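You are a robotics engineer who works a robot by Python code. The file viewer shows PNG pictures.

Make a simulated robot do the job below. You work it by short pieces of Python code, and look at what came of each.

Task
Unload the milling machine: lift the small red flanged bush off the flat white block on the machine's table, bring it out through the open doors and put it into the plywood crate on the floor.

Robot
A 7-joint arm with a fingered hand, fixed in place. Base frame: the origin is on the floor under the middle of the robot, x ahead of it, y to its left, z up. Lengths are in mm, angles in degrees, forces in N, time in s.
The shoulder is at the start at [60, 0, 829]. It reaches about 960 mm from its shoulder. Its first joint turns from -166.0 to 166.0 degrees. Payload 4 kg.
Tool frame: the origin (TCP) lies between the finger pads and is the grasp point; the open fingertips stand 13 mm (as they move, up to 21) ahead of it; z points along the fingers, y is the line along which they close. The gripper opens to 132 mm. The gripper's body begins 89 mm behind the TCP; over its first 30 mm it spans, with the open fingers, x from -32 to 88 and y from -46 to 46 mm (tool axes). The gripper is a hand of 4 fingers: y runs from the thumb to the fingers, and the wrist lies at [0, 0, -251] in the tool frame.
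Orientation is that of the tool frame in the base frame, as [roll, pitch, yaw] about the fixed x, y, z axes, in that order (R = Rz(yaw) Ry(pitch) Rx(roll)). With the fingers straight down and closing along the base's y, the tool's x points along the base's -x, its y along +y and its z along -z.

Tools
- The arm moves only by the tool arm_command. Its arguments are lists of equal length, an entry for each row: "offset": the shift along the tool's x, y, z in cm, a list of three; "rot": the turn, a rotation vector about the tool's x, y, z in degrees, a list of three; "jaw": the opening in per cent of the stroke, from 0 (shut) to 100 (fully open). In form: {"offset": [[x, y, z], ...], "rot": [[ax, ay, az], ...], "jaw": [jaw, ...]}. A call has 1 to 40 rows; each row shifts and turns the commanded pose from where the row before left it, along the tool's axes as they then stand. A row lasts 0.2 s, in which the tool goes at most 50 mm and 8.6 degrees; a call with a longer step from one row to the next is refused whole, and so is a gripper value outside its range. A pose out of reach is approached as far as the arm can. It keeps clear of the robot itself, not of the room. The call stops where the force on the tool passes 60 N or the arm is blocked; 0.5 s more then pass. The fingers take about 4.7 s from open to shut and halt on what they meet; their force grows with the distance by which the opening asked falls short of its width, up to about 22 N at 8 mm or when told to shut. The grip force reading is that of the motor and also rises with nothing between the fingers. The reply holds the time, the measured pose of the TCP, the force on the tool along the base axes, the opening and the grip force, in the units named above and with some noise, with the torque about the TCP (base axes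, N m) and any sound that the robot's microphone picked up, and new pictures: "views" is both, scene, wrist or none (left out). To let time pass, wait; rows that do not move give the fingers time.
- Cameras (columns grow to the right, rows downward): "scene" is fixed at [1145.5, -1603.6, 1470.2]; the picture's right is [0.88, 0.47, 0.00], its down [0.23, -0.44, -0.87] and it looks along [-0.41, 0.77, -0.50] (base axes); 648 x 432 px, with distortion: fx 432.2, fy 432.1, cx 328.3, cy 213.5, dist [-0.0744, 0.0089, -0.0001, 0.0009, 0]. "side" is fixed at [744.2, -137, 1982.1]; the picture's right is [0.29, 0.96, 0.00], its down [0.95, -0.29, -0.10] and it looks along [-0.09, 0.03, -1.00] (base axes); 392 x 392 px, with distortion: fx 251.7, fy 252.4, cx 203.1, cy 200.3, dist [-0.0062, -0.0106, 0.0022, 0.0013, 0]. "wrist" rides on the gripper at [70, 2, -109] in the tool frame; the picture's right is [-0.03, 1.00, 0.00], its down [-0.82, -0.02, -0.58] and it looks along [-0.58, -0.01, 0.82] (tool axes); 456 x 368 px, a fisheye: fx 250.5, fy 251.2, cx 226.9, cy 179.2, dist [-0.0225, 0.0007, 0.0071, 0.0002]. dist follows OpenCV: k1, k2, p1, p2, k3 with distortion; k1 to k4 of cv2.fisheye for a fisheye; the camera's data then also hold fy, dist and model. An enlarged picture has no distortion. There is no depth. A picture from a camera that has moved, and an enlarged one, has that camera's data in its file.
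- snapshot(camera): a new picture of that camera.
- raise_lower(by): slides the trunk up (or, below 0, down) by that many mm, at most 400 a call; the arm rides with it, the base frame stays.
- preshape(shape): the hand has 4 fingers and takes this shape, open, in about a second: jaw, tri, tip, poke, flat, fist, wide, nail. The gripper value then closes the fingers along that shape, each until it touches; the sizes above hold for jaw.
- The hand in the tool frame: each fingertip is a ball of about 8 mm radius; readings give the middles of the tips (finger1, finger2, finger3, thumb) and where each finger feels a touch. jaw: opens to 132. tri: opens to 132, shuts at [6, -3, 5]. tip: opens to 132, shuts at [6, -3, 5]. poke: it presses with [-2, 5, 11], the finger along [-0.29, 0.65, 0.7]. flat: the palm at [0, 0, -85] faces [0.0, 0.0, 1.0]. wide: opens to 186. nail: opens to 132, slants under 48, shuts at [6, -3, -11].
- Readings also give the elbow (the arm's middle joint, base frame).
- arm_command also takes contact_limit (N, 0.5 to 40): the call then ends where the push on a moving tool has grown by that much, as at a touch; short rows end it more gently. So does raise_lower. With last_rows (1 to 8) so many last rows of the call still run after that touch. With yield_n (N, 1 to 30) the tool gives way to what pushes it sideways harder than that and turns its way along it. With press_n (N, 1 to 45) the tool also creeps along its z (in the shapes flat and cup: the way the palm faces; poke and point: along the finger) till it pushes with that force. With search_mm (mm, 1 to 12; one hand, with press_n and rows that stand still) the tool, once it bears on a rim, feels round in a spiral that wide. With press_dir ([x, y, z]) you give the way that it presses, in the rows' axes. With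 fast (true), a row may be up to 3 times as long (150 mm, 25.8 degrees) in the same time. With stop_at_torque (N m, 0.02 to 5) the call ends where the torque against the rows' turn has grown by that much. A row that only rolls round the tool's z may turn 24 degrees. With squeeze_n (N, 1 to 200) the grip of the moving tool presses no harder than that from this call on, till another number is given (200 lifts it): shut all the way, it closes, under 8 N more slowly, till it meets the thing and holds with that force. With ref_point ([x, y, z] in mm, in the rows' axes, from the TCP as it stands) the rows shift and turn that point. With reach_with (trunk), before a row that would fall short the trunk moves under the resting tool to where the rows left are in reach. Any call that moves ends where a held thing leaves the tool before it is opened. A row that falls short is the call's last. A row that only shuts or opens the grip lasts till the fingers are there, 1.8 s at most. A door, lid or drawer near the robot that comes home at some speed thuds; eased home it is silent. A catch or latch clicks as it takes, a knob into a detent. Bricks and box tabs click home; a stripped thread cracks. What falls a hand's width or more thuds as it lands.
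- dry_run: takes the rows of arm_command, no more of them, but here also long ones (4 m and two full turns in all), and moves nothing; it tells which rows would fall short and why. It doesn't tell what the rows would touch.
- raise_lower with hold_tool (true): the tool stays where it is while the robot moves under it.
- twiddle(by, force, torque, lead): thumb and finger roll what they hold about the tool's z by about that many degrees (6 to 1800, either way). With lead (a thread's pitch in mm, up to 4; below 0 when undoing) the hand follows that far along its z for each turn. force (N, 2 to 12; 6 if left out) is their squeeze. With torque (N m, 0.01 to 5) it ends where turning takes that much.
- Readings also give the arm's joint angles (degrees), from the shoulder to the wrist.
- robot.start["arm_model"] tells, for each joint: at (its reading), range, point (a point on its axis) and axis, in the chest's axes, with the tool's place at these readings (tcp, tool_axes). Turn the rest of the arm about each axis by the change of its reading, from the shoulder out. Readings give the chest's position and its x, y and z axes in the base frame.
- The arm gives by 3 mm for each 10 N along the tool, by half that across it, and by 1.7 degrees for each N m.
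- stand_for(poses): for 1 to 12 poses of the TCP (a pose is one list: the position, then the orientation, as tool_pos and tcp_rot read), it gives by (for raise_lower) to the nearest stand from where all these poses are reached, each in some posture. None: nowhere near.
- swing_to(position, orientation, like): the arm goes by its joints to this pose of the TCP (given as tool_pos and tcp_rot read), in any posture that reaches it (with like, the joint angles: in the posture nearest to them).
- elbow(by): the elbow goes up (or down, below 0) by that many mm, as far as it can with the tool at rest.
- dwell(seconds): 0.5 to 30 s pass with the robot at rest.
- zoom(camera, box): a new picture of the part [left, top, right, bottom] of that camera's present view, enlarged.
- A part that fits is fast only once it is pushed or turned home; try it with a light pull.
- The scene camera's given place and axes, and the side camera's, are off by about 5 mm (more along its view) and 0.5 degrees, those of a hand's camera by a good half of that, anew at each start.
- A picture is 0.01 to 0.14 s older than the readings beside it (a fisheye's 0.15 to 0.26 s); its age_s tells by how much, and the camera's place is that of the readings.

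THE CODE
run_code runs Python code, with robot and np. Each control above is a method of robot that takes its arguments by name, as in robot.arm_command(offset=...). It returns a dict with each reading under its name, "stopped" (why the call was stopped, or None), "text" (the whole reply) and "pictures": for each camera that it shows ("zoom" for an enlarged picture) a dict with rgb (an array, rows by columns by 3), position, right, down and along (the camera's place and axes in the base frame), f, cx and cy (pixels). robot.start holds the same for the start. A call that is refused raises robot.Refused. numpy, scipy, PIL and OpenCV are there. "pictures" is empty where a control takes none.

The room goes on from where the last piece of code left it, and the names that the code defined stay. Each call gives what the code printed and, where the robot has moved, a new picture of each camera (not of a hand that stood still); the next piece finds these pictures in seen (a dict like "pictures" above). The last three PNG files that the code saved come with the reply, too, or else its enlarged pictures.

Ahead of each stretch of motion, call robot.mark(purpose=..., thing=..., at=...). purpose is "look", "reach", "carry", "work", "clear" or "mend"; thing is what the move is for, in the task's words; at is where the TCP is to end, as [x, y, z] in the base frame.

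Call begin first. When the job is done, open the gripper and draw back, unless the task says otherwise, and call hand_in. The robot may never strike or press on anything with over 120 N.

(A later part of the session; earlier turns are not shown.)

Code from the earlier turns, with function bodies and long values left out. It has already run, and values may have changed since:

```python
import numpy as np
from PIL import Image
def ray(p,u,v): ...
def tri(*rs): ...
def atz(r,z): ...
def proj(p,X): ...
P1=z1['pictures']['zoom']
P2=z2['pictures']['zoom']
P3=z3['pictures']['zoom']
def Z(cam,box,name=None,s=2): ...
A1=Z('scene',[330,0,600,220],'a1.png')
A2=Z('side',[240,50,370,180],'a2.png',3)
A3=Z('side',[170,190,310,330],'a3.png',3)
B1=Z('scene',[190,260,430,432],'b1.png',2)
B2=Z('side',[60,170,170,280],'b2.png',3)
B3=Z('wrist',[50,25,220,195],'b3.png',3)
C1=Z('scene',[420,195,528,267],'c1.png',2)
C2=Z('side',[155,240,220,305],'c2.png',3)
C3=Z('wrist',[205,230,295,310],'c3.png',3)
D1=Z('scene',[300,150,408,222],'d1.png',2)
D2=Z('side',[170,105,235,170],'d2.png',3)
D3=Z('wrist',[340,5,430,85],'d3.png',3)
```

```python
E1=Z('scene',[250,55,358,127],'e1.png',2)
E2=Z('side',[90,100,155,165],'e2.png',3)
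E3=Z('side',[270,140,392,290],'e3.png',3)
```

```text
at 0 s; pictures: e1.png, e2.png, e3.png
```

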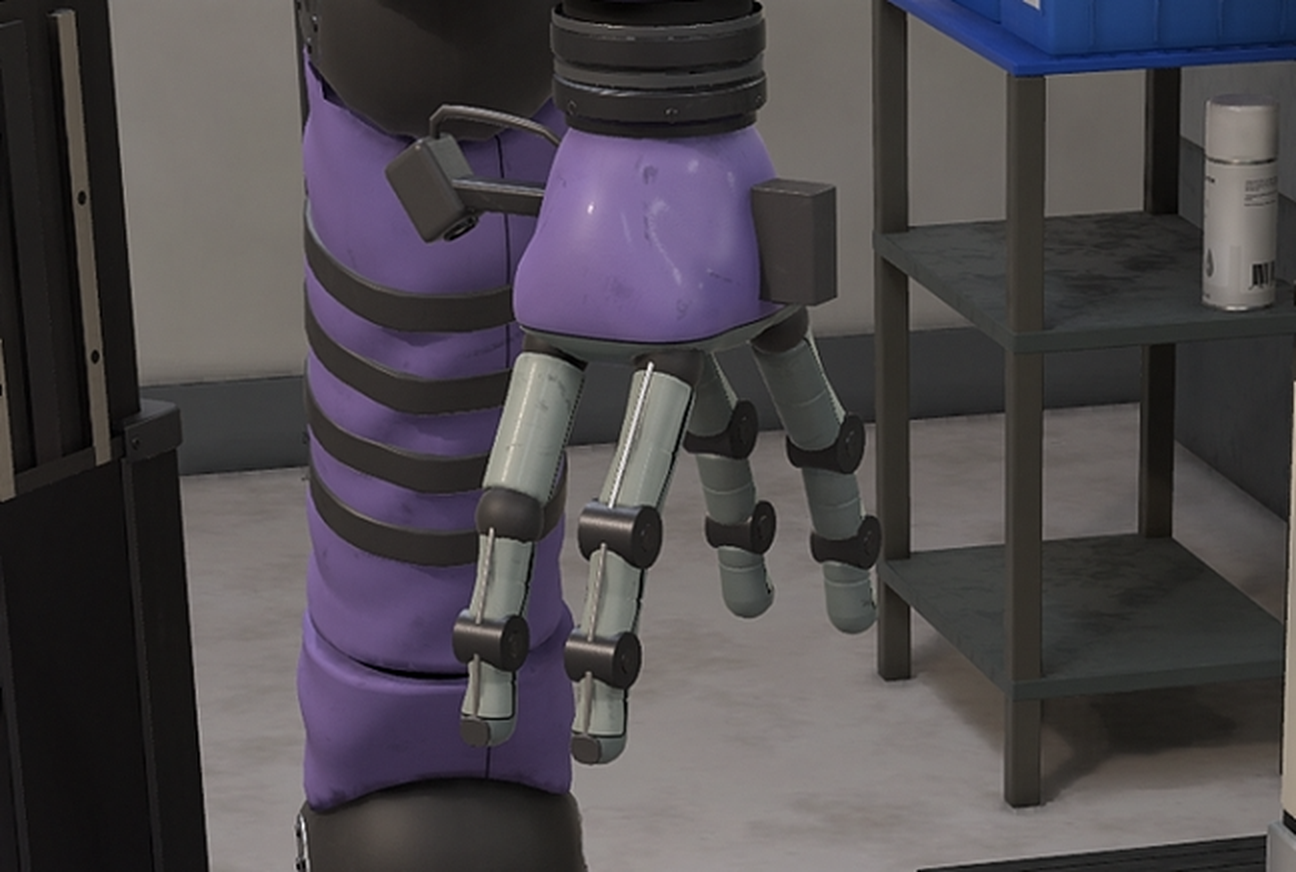

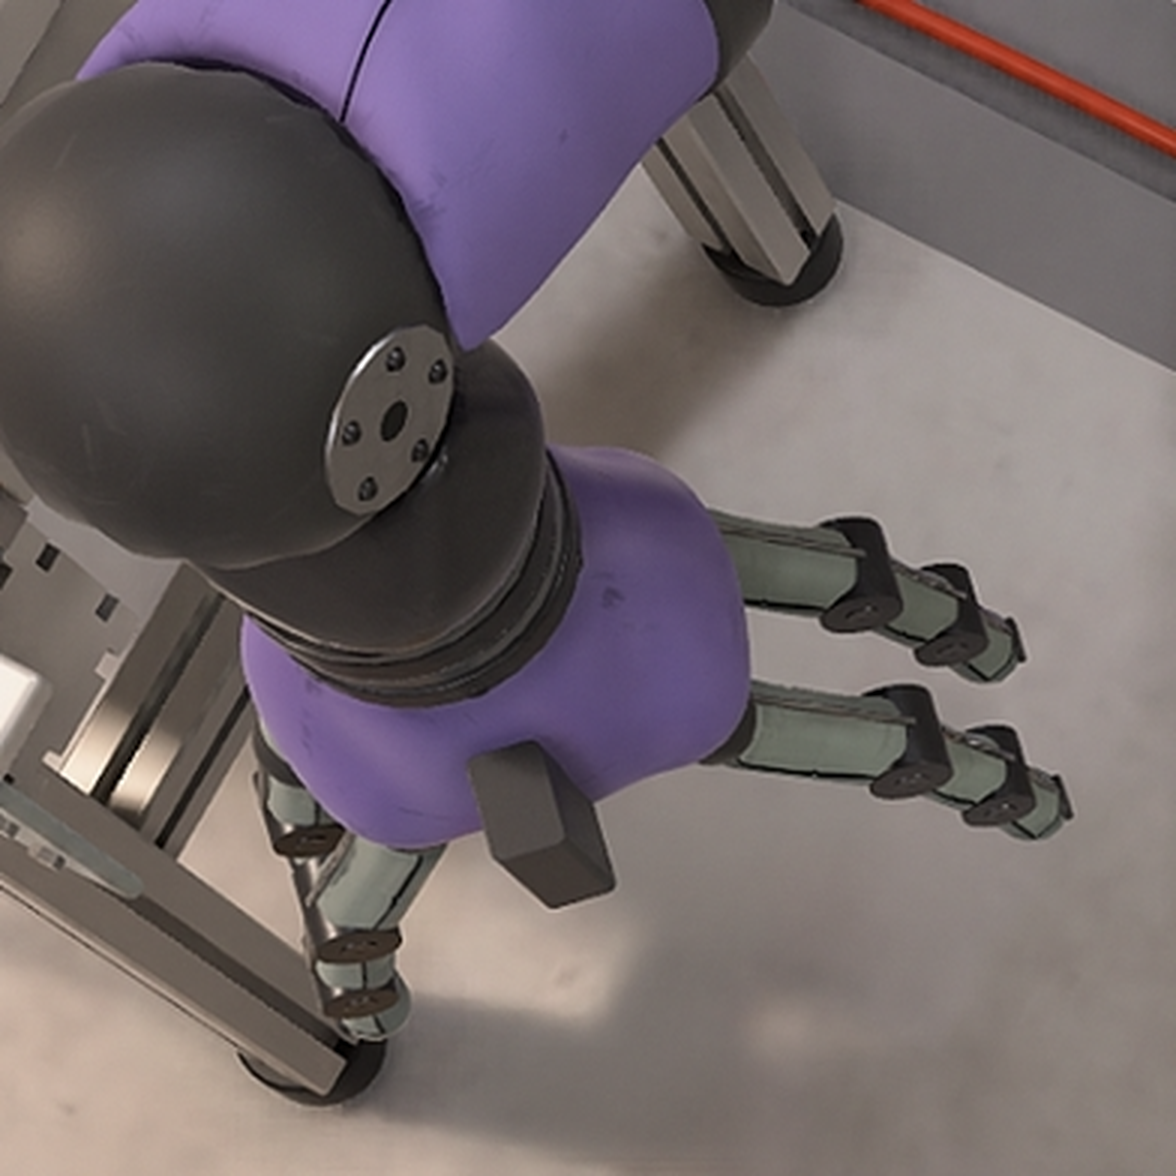

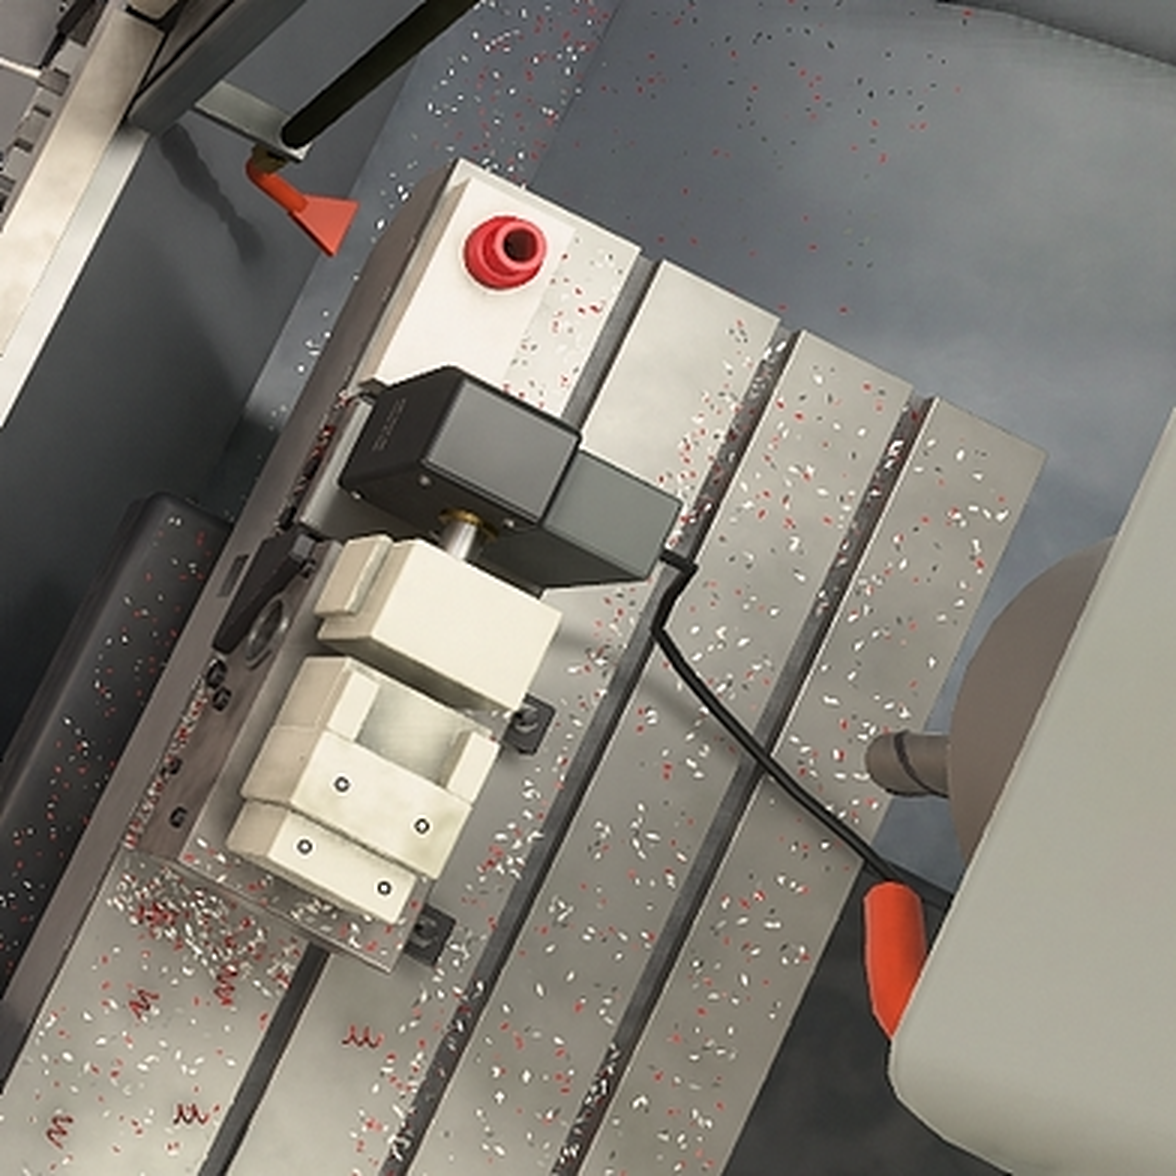

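```python
from scipy.spatial.transform import Rotation as Rot, Slerp
from scipy.optimize import least_squares
S0=robot.start
def RR(rpy): return Rot.from_euler('xyz',rpy,degrees=True).as_matrix()
R0=RR(S0['tcp_rot']);p0=np.array(S0['tool_pos'])
for p in (P1,P3,A2,A3,B2,C2,D2,E2,E3): p['cam']='side'
for p in (P2,A1,B1,C1,D1,E1): p['cam']='scene'
for p in (B3,C3,D3): p['cam']='wrist';p['Rt']=R0
def o(p,U,V,s=1): return (p,(U+.5)/s-.5,(V+.5)/s-.5)
obs={
'cr_NW':[o(B1,587,51,2),o(B2,829,152,3),o(B3,1152,518,3)],
'cr_SW':[o(B1,165,341,2),o(B2,126,222,3),o(B3,230,342,3)],
'cr_SE':[o(B1,685,731,2),o(B2,168,1027,3)],
'cr_NE':[o(B1,1083,318,2),o(B2,891,951,3),o(B3,1108,1281,3)],
'green':[o(C1,499,287,2),o(C2,708,519,3),o(C3,803,567,3)],
'scr1':[o(C1,348,343,2),o(C2,676,357,3),o(C3,804,325,3)],
'scr2':[o(C1,508,220,2),o(C2,828,459,3),o(C3,973,556,3)],
'scr3':[o(C1,768,740,2),o(C2,313,1055,3),o(C3,148,736,3)],
'f1':[o(D1,304,298,2),o(D2,659,443,3),o(D3,602,554,3)],
'f2':[o(D1,485,257,2),o(D2,911,514,3),o(D3,766,759,3)],
'f3':[o(D1,588,333,2),o(D2,840,759,3),o(D3,493,1042,3)],
'f4':[o(D1,404,376,2),o(D2,586,688,3),o(D3,329,872,3)],
'plug':[o(D1,717,433,2),o(D2,919,932,3),o(D3,391,1198,3)],
'basescr':[o(D1,73,848,2),o(D2,44,502,3)],
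'pl1':[o(D1,25,313,2),o(D2,287,305,3),o(D3,378,156,3)],
'bush':[o(P1,197,187),o(P2,270,191)],
'hole_top':[o(A1,313,189,2),o(A2,465,344,3)],
'hook':[o(P2,293,262),o(C2,763,234,3)],
}
tips=np.array(S0['fingertips'])@R0.T+p0
print(tips)
known=[(tips[0],[o(E1,748,594,2),o(E2,990,652,3)]),(tips[1],[o(E1,851,610,2),o(E2,1035,808,3)]),(tips[2],[o(E1,600,740,2),o(E2,379,1008,3)]),(tips[3],[o(E1,490,722,2)])]
cams=['scene','side','wrist']
def corr(p,x):
    i=cams.index(p['cam']);d=x[6*i:6*i+3];w=x[6*i+3:6*i+6]
    if p['cam']=='wrist': d=p['Rt']@d;w=p['Rt']@w
    R=Rot.from_rotvec(np.radians(w)).as_matrix()
    q=dict(p);q['position']=p['position']+d
    for k in('right','down','along'):q[k]=R@p[k]
    return q
def solve():
    global XC,PT
    names=list(obs)
    X0=np.concatenate([np.zeros(18)]+[tri(*[ray(*a) for a in obs[n]])[0] for n in names])
    def res(x):
        r=[]
        for i,c in enumerate(cams):
            k=.55 if c=='wrist' else 1
            r+=list(x[6*i:6*i+3]/(5*k))+list(x[6*i+3:6*i+6]/(.35*k))
        for j,n in enumerate(names):
            X=x[18+3*j:21+3*j]
            for p,u,v in obs[n]:
                oo,d=ray(corr(p,x),u,v);r+=list(np.cross(X-oo,d)/0.7)
        for X,ob in known:
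            for p,u,v in ob:
                oo,d=ray(corr(p,x),u,v);r+=list(np.cross(X-oo,d)/1.5)
        return np.array(r)
    s=least_squares(res,X0);XC=s.x[:18]
    print(np.round(XC.reshape(3,6),2).tolist(),s.cost)
    PT={}
    for n in names:
        X,e=T(*obs[n]);PT[n]=X;print(n,X,np.array(e))
def CR(p,u,v): return ray(corr(p,XC),u,v)
def T(*ob): return tri(*[CR(*a) for a in ob])
solve()
for X,ob in known: print(X,T(*ob))
```

```text
[[ 348.5 -248.8 1036.2]
 [ 383.  -248.4 1036.2]
 [ 384.1 -396.1 1036.1]
 [ 348.4 -395.7 1035.1]]
[[-18.29, 47.87, -28.47, 0.2, 1.03, 0.44], [-39.11, -1.21, -39.89, -0.55, -1.42, -0.56], [-9.77, -5.49, 2.41, 0.18, 0.23, 0.56]] 3144.809688888168
cr_NW [ 382.  -452.6  453.4] [4.8 5.1 1.1]
cr_SW [ 300.7 -842.3  450.8] [3.1 3.7 0.6]
cr_SE [ 740.8 -935.9  453.9] [0.2 0.2]
cr_NE [ 819.9 -546.1  450.2] [1.8 2.5 1.3]
green [ 918.4 -253.7  721.1] [0.8 1.  1. ]
scr1 [ 879.2 -251.8  690.9] [0.6 0.5 0.7]
scr2 [ 912.5 -218.8  723.7] [0.5 0.9 0.7]
scr3 [1025.8 -399.7  689.8] [0.5 0.5 0.9]
f1 [254.1  17.2 637.6] [6.4 6.4 0.1]
f2 [297.6  81.3 637.8] [5.6 6.  0.8]
f3 [361.5  39.2 636.2] [4.8 5.1 0.8]
f4 [318.2 -25.1 636.3] [5.3 5.4 0.2]
plug [409.8  50.9 600.5] [4.5 4.9 0.6]
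basescr [ 199.7 -148.8  483.2] [34.4 34.4]
pl1 [188.  -75.4 655.1] [6.7 6.3 0.4]
bush [666.3 419.6 858.7] [0.3 0.3]
hole_top [ 403.4  246.4 1192.3] [2.2 2.2]
hook [ 822.4 -197.7 1002.8] [5.2 5.2]
[ 348.5 -248.8 1036.2] (array([ 350.3, -252.5, 1039. ]), [0.5758541898616968, 0.5758541898616756])
[ 383.  -248.4 1036.2] (array([ 384.8, -252.9, 1038.6]), [0.12168595685798798, 0.12168595685819016])
[ 384.1 -396.1 1036.1] (array([ 383.8, -392.6, 1037. ]), [0.7081612468668257, 0.7081612468667762])
[ 348.4 -395.7 1035.1] (array([ 1081.6, -1487.6,  1418. ]), [3.056159864571351e-14])
at 0 s; pictures: none, as the robot has not moved
```

```python
del obs['basescr']
solve()
print(T(o(D1,73,848,2),o(D2,753,289,3)))
for X,ob in known[:3]: print(X,T(*ob))
```

```text
[[-2.02, 5.13, -0.68, -0.01, 0.21, 0.33], [0.17, 2.18, 5.67, 0.1, -0.17, -0.13], [1.18, -0.86, -1.49, -0.04, 0.04, 0.12]] 6.797769810954977
cr_NW [ 377.6 -449.9  423.2] [0.1 0.2 0.1]
cr_SW [ 295.1 -857.7  422.6] [0.1 0.4 0.4]
cr_SE [ 753.8 -950.2  423.6] [0.1 0.1]
cr_NE [ 836.1 -543.5  422.1] [0.3 0.4 0.3]
green [ 939.  -239.   707.2] [0.2 0.1 0.2]
scr1 [ 898.1 -237.1  675.1] [0.2 0.2 0.1]
scr2 [ 932.8 -202.6  709.8] [0.2 0.2 0.2]
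scr3 [1050.9 -390.1  675.2] [0.2 0.2 0.2]
f1 [238.8  45.1 610.2] [0.3 0.2 0.2]
f2 [284.3 113.5 610.3] [0.1 0.  0.1]
f3 [352.5  68.5 609.9] [0.1 0.1 0.3]
f4 [307.3  -0.1 610.2] [0.2 0.2 0.1]
plug [403.4  81.1 572.8] [0.2 0.2 0. ]
pl1 [169.8 -54.1 629.4] [0.2 0.2 0.2]
bush [673.4 470.5 844.2] [0.2 0.2]
hole_top [ 396.3  286.1 1190.9] [0.3 0.3]
hook [ 840.8 -186.2 1004.1] [0.2 0.2]
(array([ 59. , 146.1, 252.9]), [0.11733906056529952, 0.11733906056519318])
[ 348.5 -248.8 1036.2] (array([ 347.5, -248.4, 1035.9]), [0.8044389064586204, 0.8044389064586865])
[ 383.  -248.4 1036.2] (array([ 383.9, -248.7, 1035.8]), [0.7556865173208749, 0.7556865173207346])
[ 384.1 -396.1 1036.1] (array([ 384.8, -396.2, 1035.6]), [0.4931376402162275, 0.4931376402162272])
at 0 s; pictures: none, as the robot has not moved
```

```python
u=PT['scr3']-PT['scr1'];u[2]=0;u/=np.linalg.norm(u)   # along the machine front, to the right
n=np.array([-u[1],u[0],0])  # into the machine
print(np.degrees(np.arctan2(n[1],n[0])))
def M(X): X=np.array(X);return np.array([X@u,X@n,X[2]])
def show(name,*ob):
    X,e=T(*ob);print(name,X,'M',M(X),np.array(e));return X
print('bush',M(PT['bush']),'hook',M(PT['hook']),'hole',M(PT['hole_top']))
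show('block corner',o(P1,160,135),o(P2,206,215))
show('table corner',o(P1,151,121),o(P2,188,240))
show('vice top far-left',o(E3,455,367,3),o(P2,336,107))
show('handle top',o(A1,318,125,2),o(A2,563,252,3))
show('handle top in',o(A1,400,124,2),o(A2,810,373,3))
show('handle outer',o(A1,297,165,2),o(A2,433,277,3))
show('handle bottom',o(A1,300,472,2),o(A2,243,697,3))
show('door bottom',o(A1,392,613,2),o(A2,328,970,3))
show('rod bottom',o(A1,430,634,2),o(A2,482,972,3))
show('wall bottom',o(A1,333,598,2),o(A2,297,820,3))
# bush sizes
for nm,(a,b,p) in {'neck scene':((250,193),(290,193),P2),'flange scene':((240,213),(294,213),P2),'neck side':((197,168),(197,207),P1),'flange side':((183,165),(183,221),P1)}.items():
    d=(PT['bush']-p['position'])@p['along'];print(nm,np.hypot(a[0]-b[0],a[1]-b[1])*d/p['f'])
for z in (930,940,950):
  print(z,[M(atz(CR(*o(E3,U,V,3)),z)) for U,V in((455,367),(582,432),(543,526),(420,463))])
# crate floor: inner corners
cc=np.mean([PT[k] for k in PT if k.startswith('cr_')],0);print('crate centre',cc)
for z in (10,20,40,60,80):
    print(z,atz(CR(*o(B1,605,408,2)),z),atz(CR(*o(B2,420,311,3)),z),atz(CR(*o(B2,455,918,3)),z))
F1=Z('scene',[432,104,468,136],'f1.png',2)
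F2=Z('side',[305,157,337,189],'f2.png',3)
F3=Z('scene',[0,0,330,300],'f3.png',2)
```

```text
44.985677953773774
bush [143.2 808.9 844.2] hook [ 726.1  463.  1004.1] hole [  77.8  482.6 1190.9]
block corner [623.1 471.4 816.3] M [107.  774.  816.3] [0.2 0.2]
table corner [607.4 482.5 789.1] M [ 88.1 770.7 789.1] [0. 0.]
vice top far-left [735.3 360.7 947.8] M [264.7 775.  947.8] [4.3 4.3]
handle top [ 399.6  293.4 1257.2] M [  74.9  490.1 1257.2] [3.9 3.9]
handle top in [ 469.3  361.2 1256.1] M [  76.3  587.3 1256.1] [0. 0.]
handle outer [ 381.2  269.3 1217.8] M [  79.   460.  1217.8] [1. 1.]
handle bottom [399.4 287.3 858.7] M [ 79.2 485.6 858.7] [0.4 0.4]
door bottom [515.7 352.2 668.9] M [115.5 613.7 668.9] [1.3 1.3]
rod bottom [534.3 470.5 600. ] M [ 44.9 710.5 600. ] [1. 1.]
wall bottom [425.2 364.8 669.6] M [ 42.6 558.6 669.6] [1.4 1.4]
neck scene 33.183654003751
flange scene 44.797932905063846
neck side 29.95591173566185
flange side 43.01361685120676
930 [array([256.4, 777. , 930. ]), array([256.5, 853.3, 930. ]), array([312.7, 856.2, 930. ]), array([312.7, 782.7, 930. ])]
940 [array([259.9, 773.8, 940. ]), array([260. , 849.3, 940. ]), array([315.6, 852.2, 940. ]), array([315.7, 779.4, 940. ])]
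950 [array([263.3, 770.5, 950. ]), array([263.4, 845.3, 950. ]), array([318.5, 848.1, 950. ]), array([318.6, 776.1, 950. ])]
crate centre [ 565.7 -700.3  422.9]
10 [ 371.9 -441.    10. ] [ 305.8 -856.4   10. ] [ 742.9 -947.1   10. ]
20 [ 377.2 -448.9   20. ] [ 308.  -852.7   20. ] [ 742.9 -943.    20. ]
40 [ 387.7 -464.8   40. ] [ 312.4 -845.4   40. ] [ 742.9 -934.8   40. ]
60 [ 398.3 -480.6   60. ] [ 316.8 -838.1   60. ] [ 742.9 -926.6   60. ]
80 [ 408.9 -496.5   80. ] [ 321.3 -830.8   80. ] [ 742.9 -918.4   80. ]
at 0 s; pictures: f1.png, f2.png, f3.png
```

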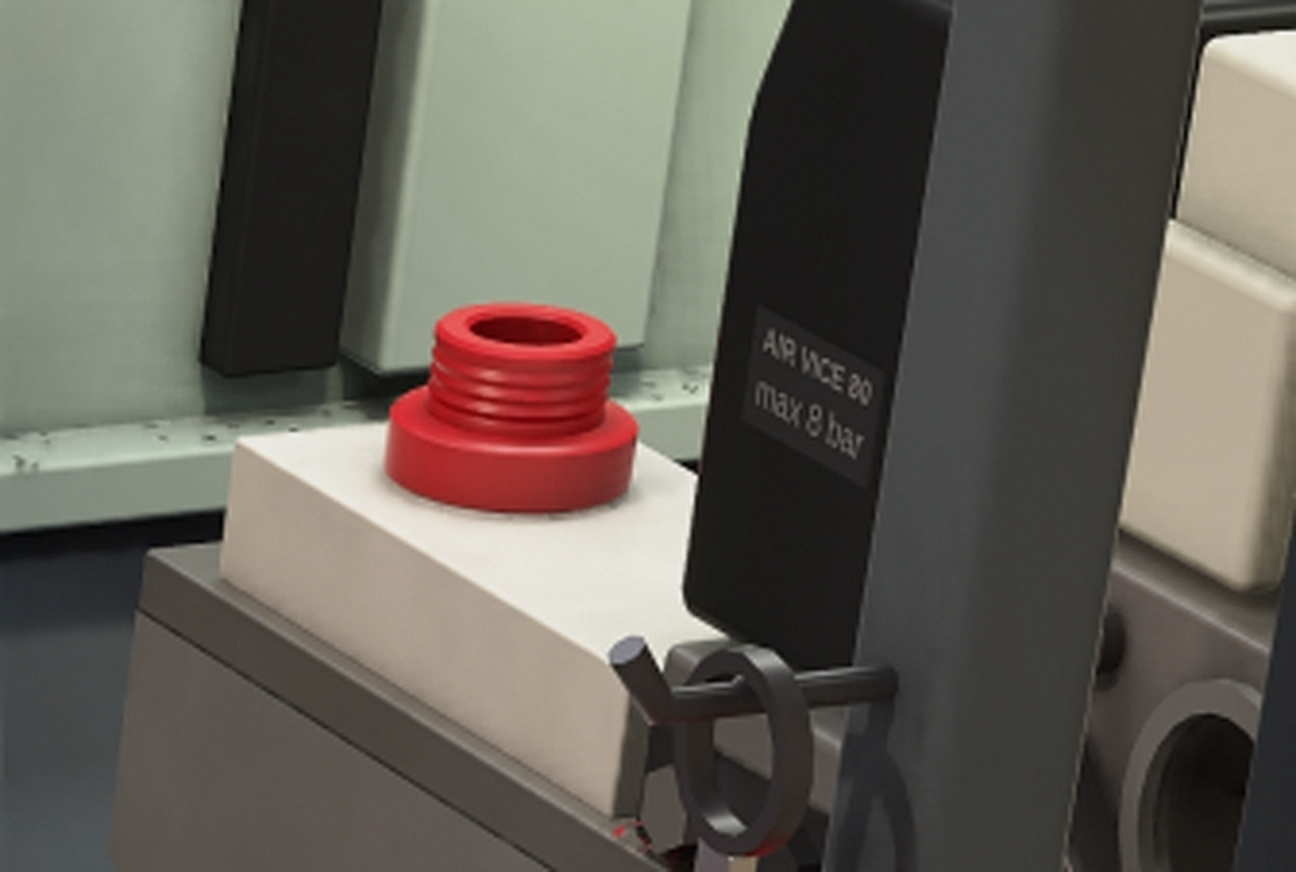

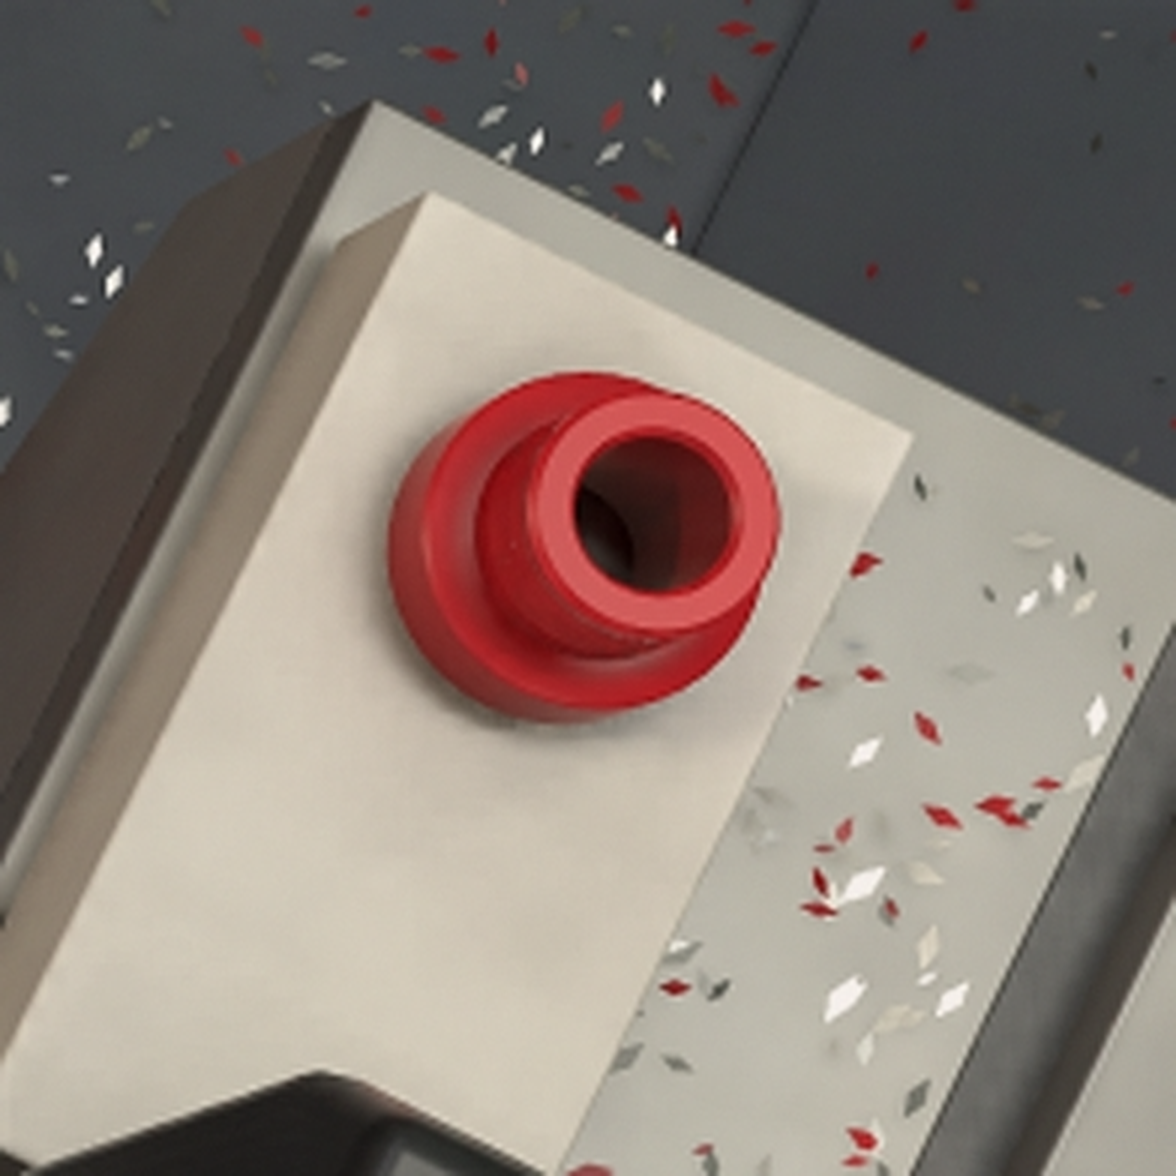

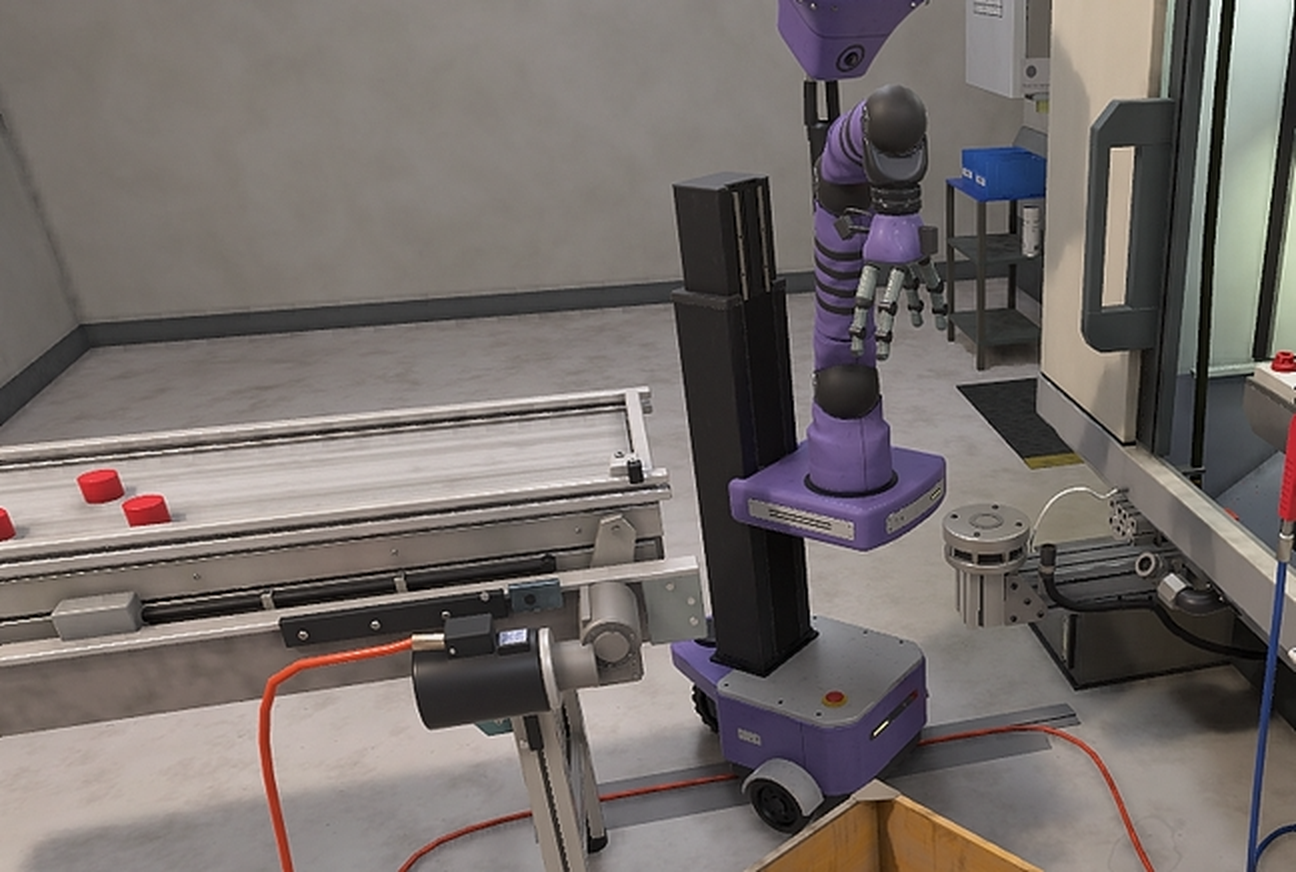

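```python
from PIL import ImageDraw
F1['cam']='scene';F2['cam']='side';F3['cam']='scene'
top=show('bush top',o(F1,525,329,2),o(F2,655,512,3))
bc=show('block corner',o(F1,238,438,2),o(F2,428,192,3))
show('block corner bottom',o(F1,219,577,2),o(F2,337,244,3))
show('vice bottom-left',o(F1,684,603,2),o(E3,385,385,3))
def circ(c,r,z): 
    t=np.linspace(0,2*np.pi,60);return np.stack([c[0]+r*np.cos(t),c[1]+r*np.sin(t),0*t+z],1)
def overlay(p,curves,name,s):
    im=Image.fromarray(p['rgb']).resize((p['rgb'].shape[1]*s,p['rgb'].shape[0]*s),Image.LANCZOS);d=ImageDraw.Draw(im)
    for c in curves:
        q=(proj(corr(p,XC),c)+.5)*s-.5
        if len(q)==1: d.ellipse([q[0,0]-3,q[0,1]-3,q[0,0]+3,q[0,1]+3],outline=(0,255,255))
        else: d.line([tuple(a) for a in q],fill=(0,255,0))
    im.save(name)
zb=bc[2]
cur=[circ(top,16,top[2]),circ(top,22,zb),circ(top,22,zb+12)]
overlay(F1,cur,'f1.png',2)
G1=Z('side',[60,20,220,180],'g1.png',3);G1['cam']='side'
G2=Z('scene',[240,0,360,100],'g2.png',2);G2['cam']='scene'
print(G1['f'],G2['f'],E1['f'],E2['f'])
```

```text
bush top [673.2 470.7 844. ] M [143.  808.9 844. ] [0. 0.]
block corner [623.2 471.7 816.1] M [107.  774.2 816.1] [0.2 0.2]
block corner bottom [623.3 471.3 789.9] M [107.3 774.  789.9] [0. 0.]
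vice bottom-left [728.3 372.3 829.9] M [251.5 778.3 829.9] [0.9 0.9]
604.0 1809.7 2556.6 1499.9
at 0 s; pictures: f1.png, g1.png, g2.png
```

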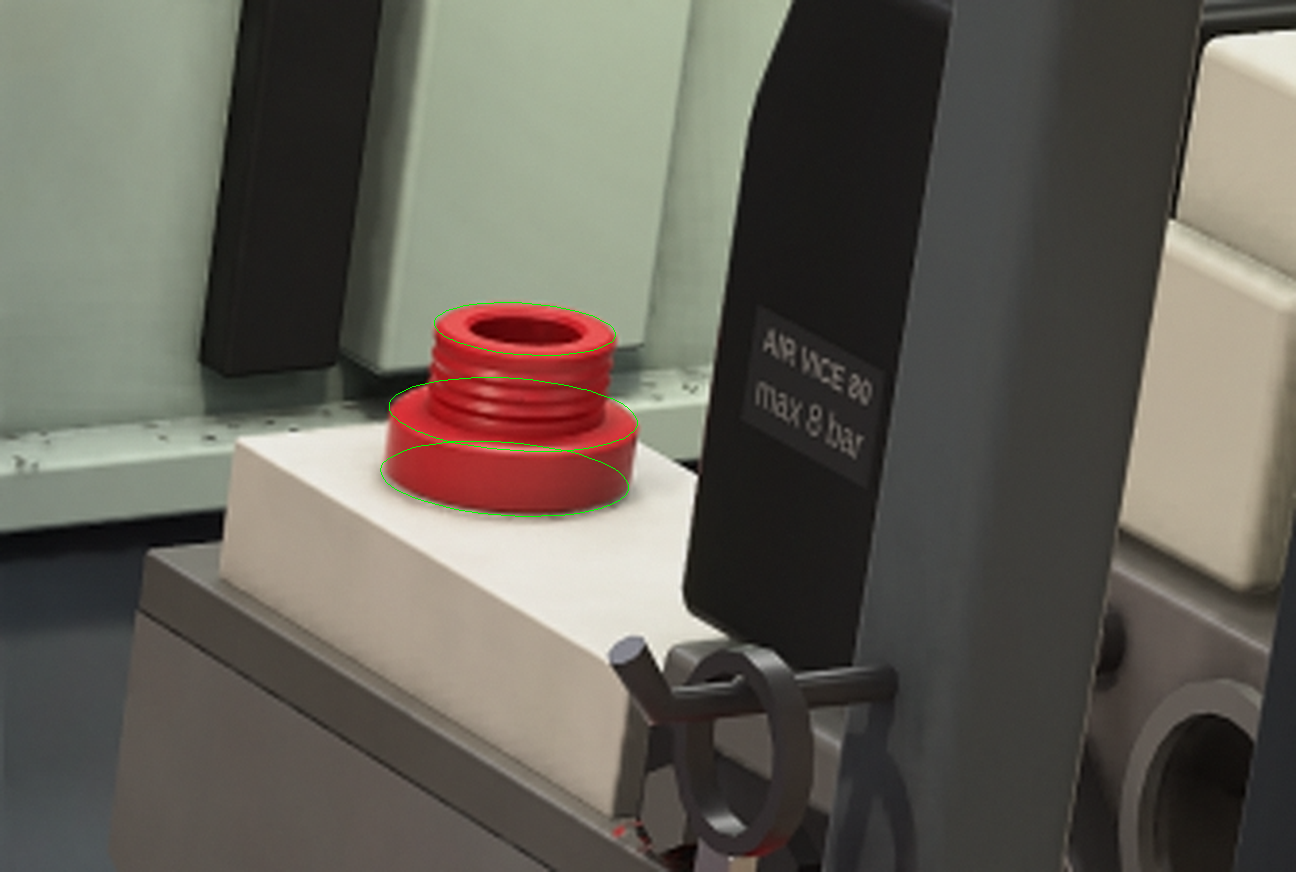

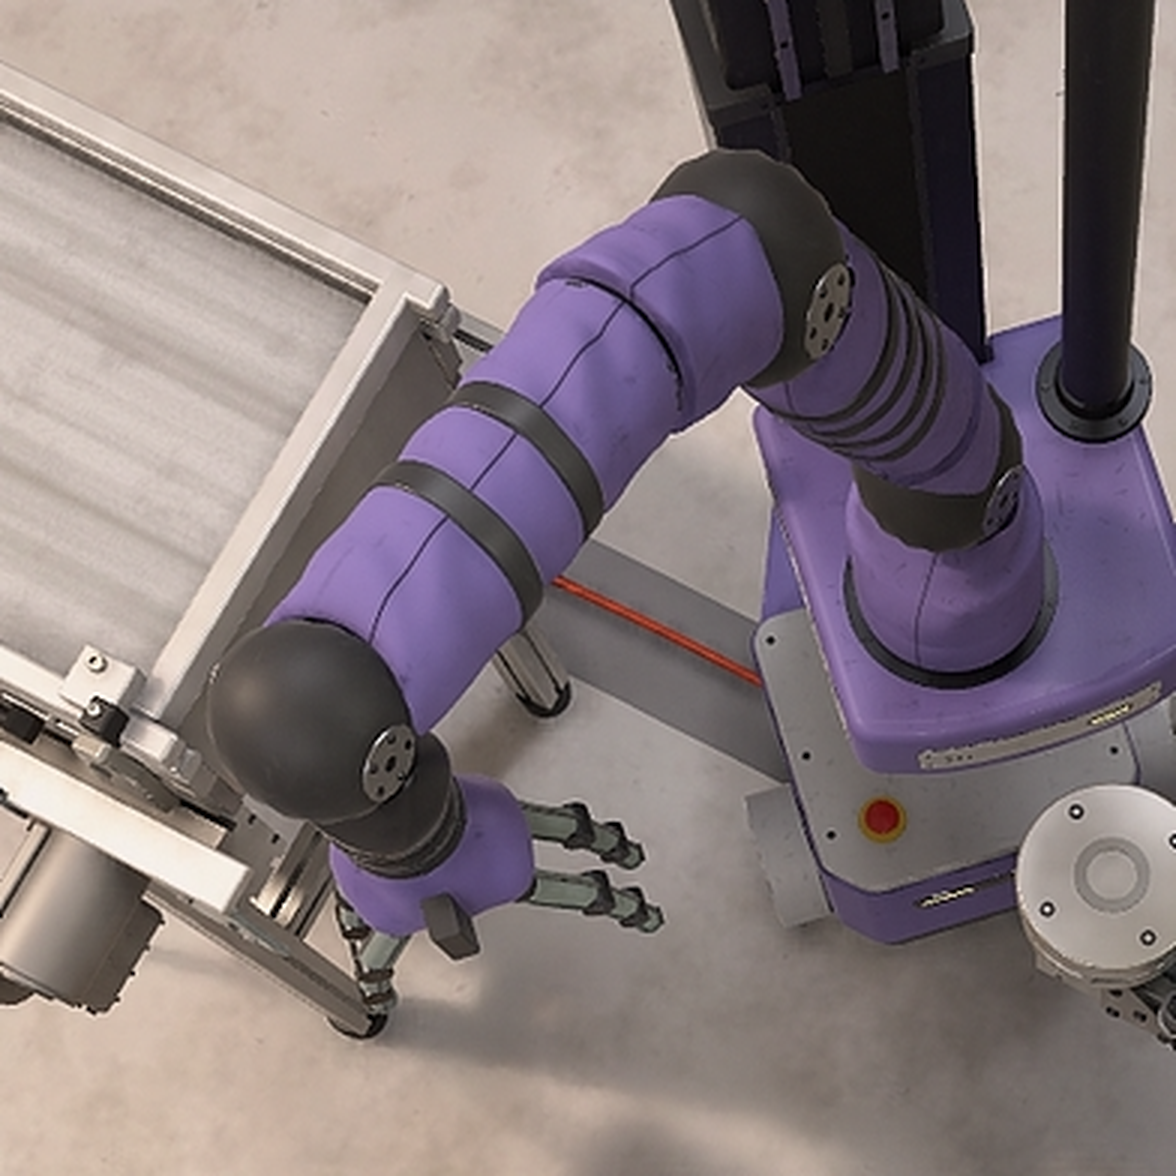

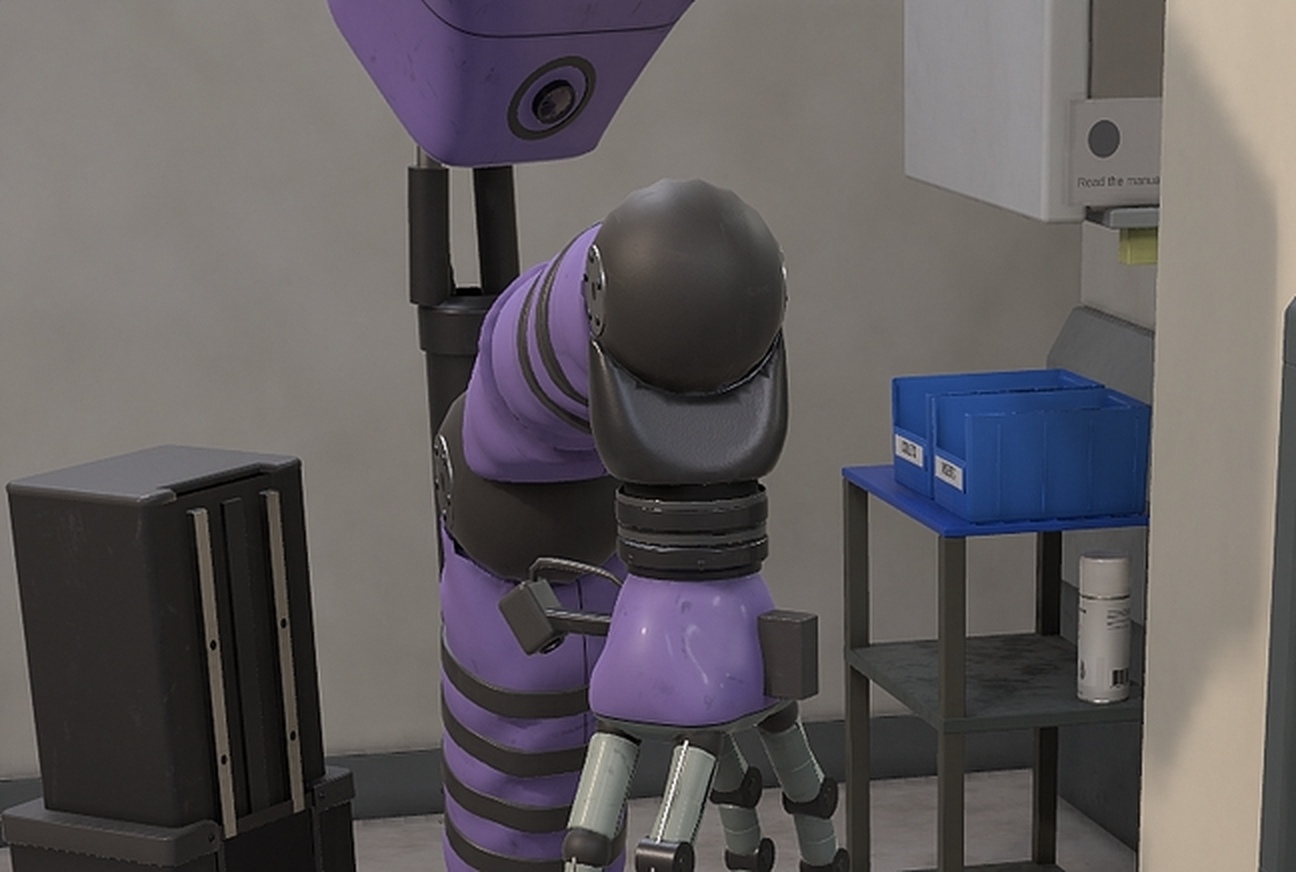

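```python
AM=S0['arm_model'];q0=np.array(AM['at']);JP=np.array(AM['point']);JA=np.array(AM['axis']);JR=np.array(AM['range'])
TA=np.array(AM['tool_axes']).T;TP=np.array(AM['tcp'])
def fk(q,cz=827.6):
    R=np.eye(3);t=np.array([0,0,cz]);Ts=[]
    for i in range(7):
        Ri=Rot.from_rotvec(JA[i]/np.linalg.norm(JA[i])*np.radians(q[i]-q0[i])).as_matrix()
        t=t+R@(JP[i]-Ri@JP[i]);R=R@Ri;Ts.append((R,t))
    return R@TP+t,R@TA,Ts
def ik(p,R,q,cz=827.6):
    q=np.array(q,float)
    for it in range(60):
        a,B,Ts=fk(q,cz)
        e=np.r_[p-a,200*Rot.from_matrix(R@B.T).as_rotvec()]
        if np.linalg.norm(e)<.05:break
        J=np.array([np.r_[np.cross(Ts[i][0]@JA[i],a-(Ts[i][0]@JP[i]+Ts[i][1])),200*Ts[i][0]@JA[i]] for i in range(7)]).T
        q+=np.clip(np.degrees(J.T@np.linalg.solve(J@J.T+25*np.eye(6),e)),-8,8)
    return q,np.linalg.norm(e)
def spheres(q,cz=827.6,w=55):
    a,B,Ts=fk(q,cz);S=[]
    for s in np.linspace(0,350,12):S.append(('upper',Ts[2][0]@(JP[1]+JA[2]*s)+Ts[2][1],52))
    S.append(('elbow',Ts[3][0]@JP[3]+Ts[3][1],55))
    for s in np.linspace(0,300,21):S.append(('fore',Ts[4][0]@(JP[5]-JA[4]*s)+Ts[4][1],42))
    for s in np.linspace(130,250,8):S.append(('wrist',a-B[:,2]*s,38))
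    for x in(-12,12):
        for y in(-24,24):S.append(('palm',a+B@[x,y,-105],24))
    S.append(('cam',a+B@[72,2,-118],22));S.append(('box',a+B@[-40,0,-115],22))
    for x in(-18,18):
        for y in(-1,1):
            for z in(5,-20,-45,-70):S.append(('finger',a+B@[x,y*(w/2+8+(6 if z<0 else 0)),z],8 if z>0 else 11))
    return S
BOX={'ldoor':([-400,585,650],[117,617,2000]),'lhandle':([45,455,855],[80,590,1260]),'lwall':([-500,540,0],[50,590,2000]),'rod':([35,700,590],[55,720,2000]),
'sill':([-500,535,0],[1200,620,672]),'vice':([250,770,790],[320,930,945]),'vice2':([320,755,790],[560,880,945]),'table':([88,768,700],[720,1150,790]),'block':([107,774,790],[250,844,817]),
'rdoor':([670,585,650],[1200,617,2000]),'rhandle':([700,440,800],[790,590,1260])}
def clear(S):
    out={}
    for k,(lo,hi) in BOX.items():
        out[k]=min((round(float(np.linalg.norm(np.maximum(0,np.maximum(np.array(lo)-M(c),M(c)-np.array(hi))))-r)),nm) for nm,c,r in S)
    return out
def ori(th,az):
    th,az=np.radians([th,az]);d=np.array([np.cos(az),np.sin(az),0]);k=np.array([0,0,1.])
    z=np.sin(th)*d-np.cos(th)*k;x=-np.cos(th)*d-np.sin(th)*k
    return np.stack([x,np.cross(z,x),z],1)
def W(a,b,c): return a*u+b*n+np.array([0,0,c])
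def bez(P,t):
    P=[np.array(a,float) for a in P]
    while len(P)>1:P=[a*(1-t)+b*t for a,b in zip(P,P[1:])]
    return P[0]
def ease(N,a=.25):
    t=(np.arange(N)+.5)/N;v=np.minimum(1,np.minimum(t,1-t)/a);return np.cumsum(v)/v.sum()
def rows(p,R,poses):
    off=[];rot=[]
    for a,B in poses:
        off.append((R.T@(a-p)/10).tolist());rot.append(Rot.from_matrix(R.T@B).as_rotvec(degrees=True).tolist());p,R=a,B
    return off,rot
for th,az in((50,68),(55,68),(60,68),(60,64),(70,68)):
    Rg=ori(th,az);pg=np.array([top[0],top[1],839])-Rg@[18,0,3]
    pre=pg-Rg[:,2]*110
    P=[p0,W(400,250,1030),pre-Rg[:,2]*200,pre]
    poses=[(bez(P,s),ori(th*min(1,s/.95),az*min(1,s/.9))) for s in ease(26)]+[(pre+(pg-pre)*s,Rg) for s in ease(5)]
    q=q0;mn={}
    for a,B in poses:
        q,e=ik(a,B,q)
        for k,v in clear(spheres(q)).items():mn[k]=min(mn.get(k,(1e9,'')),v)
    print(th,az,q,e,{k:v for k,v in mn.items() if v[0]<100})
```

```text
50 68 [ -12.7   50.    35.9   57.5    5.4   37.2 -133.8] 0.0007846125360289085 {'ldoor': (47, 'finger'), 'lhandle': (86, 'fore'), 'rod': (63, 'finger'), 'vice': (31, 'finger'), 'vice2': (89, 'finger'), 'table': (40, 'finger'), 'block': (13, 'finger')}
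55 68 [ -10.6   48.4   35.3   63.7   16.8   30.4 -144.1] 0.0006530397157417977 {'ldoor': (47, 'finger'), 'lhandle': (91, 'finger'), 'rod': (63, 'finger'), 'vice': (31, 'finger'), 'vice2': (89, 'finger'), 'table': (40, 'finger'), 'block': (13, 'finger')}
60 68 [  -8.5   47.6   35.5   68.9   31.2   25.2 -158.4] 0.0006690830605948966 {'ldoor': (47, 'finger'), 'lhandle': (91, 'finger'), 'rod': (63, 'finger'), 'vice': (31, 'finger'), 'vice2': (89, 'finger'), 'table': (40, 'finger'), 'block': (13, 'finger')}
60 64 [  -9.4   45.7   34.4   71.8   31.6   20.4 -155.6] 0.000648985423681017 {'ldoor': (35, 'finger'), 'lhandle': (79, 'finger'), 'rod': (60, 'finger'), 'vice': (36, 'finger'), 'vice2': (97, 'finger'), 'table': (40, 'finger'), 'block': (13, 'finger')}
70 68 [  -4.1   48.3   38.2   76.8   67.8   21.2 -197. ] 0.0017024642938522992 {'ldoor': (47, 'finger'), 'lhandle': (91, 'finger'), 'rod': (63, 'finger'), 'vice': (31, 'finger'), 'vice2': (89, 'finger'), 'table': (40, 'finger'), 'block': (13, 'finger')}
at 0 s; pictures: none, as the robot has not moved
```

```python
th,az=52,67
Rg=ori(th,az);pg=np.array([top[0],top[1],839])-Rg@[18,0,3]
pre=pg-Rg[:,2]*90
P=[p0,W(400,250,1030),pre-Rg[:,2]*220,pre]
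poses=[(bez(P,s),ori(th*min(1,s/.95),az*min(1,s/.9))) for s in ease(26)]
off,rot=rows(p0,R0,poses+[(pre+(pg-pre)*s,Rg) for s in ease(5)])
print(np.linalg.norm(off,axis=1).max(),np.linalg.norm(rot,axis=1).max(),pg,pre)
r=robot.dry_run(offset=off,rot=rot,jaw=[42]*len(off));print(r)
q,e=ik(pg,Rg,[-25,45,0,60,40,45,-150]);print(q,e,clear(spheres(q)))
```

```text
4.534846549349719 4.728921414680313 [676.7 478.7 855. ] [648.9 413.4 910.4]
{'stopped': None, 'text': 'every row is in reach\nfingertips at the last pose, as now bent (base frame): [[608.0, 500.0, 837.0], [616.0, 520.0, 866.0], [753.0, 462.0, 866.0], [744.0, 442.0, 837.0]]', 'every row is in reach': '', 'fingertips at the last pose, as now bent (base frame)': [[608.0, 500.0, 837.0], [616.0, 520.0, 866.0], [753.0, 462.0, 866.0], [744.0, 442.0, 837.0]], 'pictures': {}}
[ -26.3   44.9    5.    60.9   44.2   38.8 -155. ] 0.042109448937952265 {'ldoor': (40, 'fore'), 'lhandle': (44, 'fore'), 'lwall': (94, 'fore'), 'rod': (63, 'finger'), 'sill': (189, 'cam'), 'vice': (36, 'finger'), 'vice2': (101, 'palm'), 'table': (40, 'finger'), 'block': (13, 'finger'), 'rdoor': (414, 'fore'), 'rhandle': (446, 'fore')}
at 0 s; pictures: scene, wrist, side
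```

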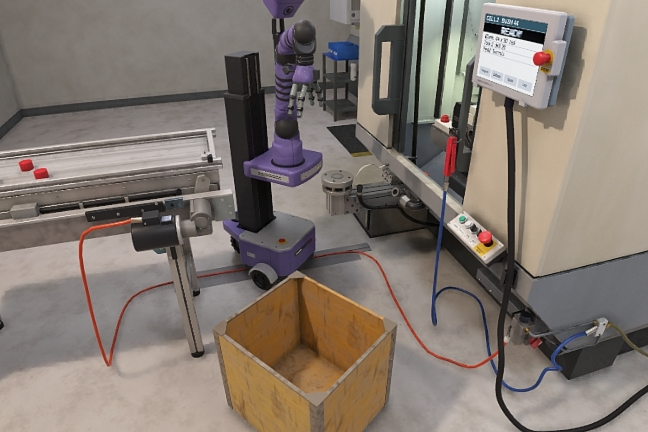

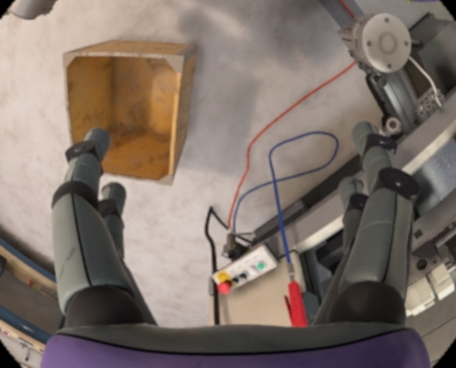

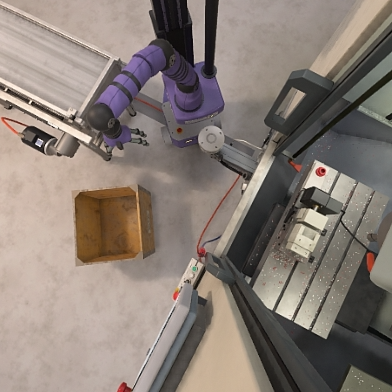

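```python
cp,cR=p0.copy(),R0.copy()
def go(poses,jaw,**k):
    global cp,cR,last
    off,rot=rows(cp,cR,poses)
    if np.isscalar(jaw):jaw=[jaw]*len(off)
    last=robot.arm_command(offset=off,rot=rot,jaw=[float(j) for j in jaw],**k)
    cp,cR=poses[-1]
    print(last['text']);return last
robot.mark(purpose='reach',thing='small red flanged bush',at=pg.round().tolist())
r=go(poses,np.interp(np.arange(26),[-1,15],[100,42]))
print(pre,Rot.from_matrix(Rg).as_euler('xyz',degrees=True))
print(clear(spheres(r['joint angles'],r['chest position'][2])))
```

```text
time_s: 5.7
tool_pos: [651.3, 412.6, 909.1]
tcp_rot: [-179.8, 51.9, -112.9]
wrist_force: [0.5, -1.0, -0.1]
moment: [0.01, -0.01, -0.01]
width: 55.4
gripper_force: 0.2
shape: jaw
fingertips: [[18.6, 36.0, 4.7], [-17.9, 37.2, 5.0], [-18.6, -34.9, 5.1], [18.3, -34.7, 4.4]]
joint angles: [-0.3, 38.7, 41.9, 72.4, 11.8, 34.9, -138.6]
elbow: [309.9, 26.7, 1098.8]
joints allow a turn about the tool's z of: [340.0, -70.0]
trunk travel left (down, up): [-274.0, 316.0]
chest position: [-0.5, -0.1, 827.9]
chest axes: [[1.0, 0.0001, -0.0002], [-0.0001, 1.0, -0.0001], [0.0002, 0.0001, 1.0]]
[648.9 413.4 910.4] [ 180.   52. -113.]
{'ldoor': (51, 'palm'), 'lhandle': (97, 'palm'), 'lwall': (123, 'finger'), 'rod': (66, 'finger'), 'sill': (231, 'cam'), 'vice': (31, 'finger'), 'vice2': (90, 'finger'), 'table': (94, 'finger'), 'block': (68, 'finger'), 'rdoor': (387, 'fore'), 'rhandle': (416, 'fore')}
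at 6 s; pictures: scene, wrist, side
```

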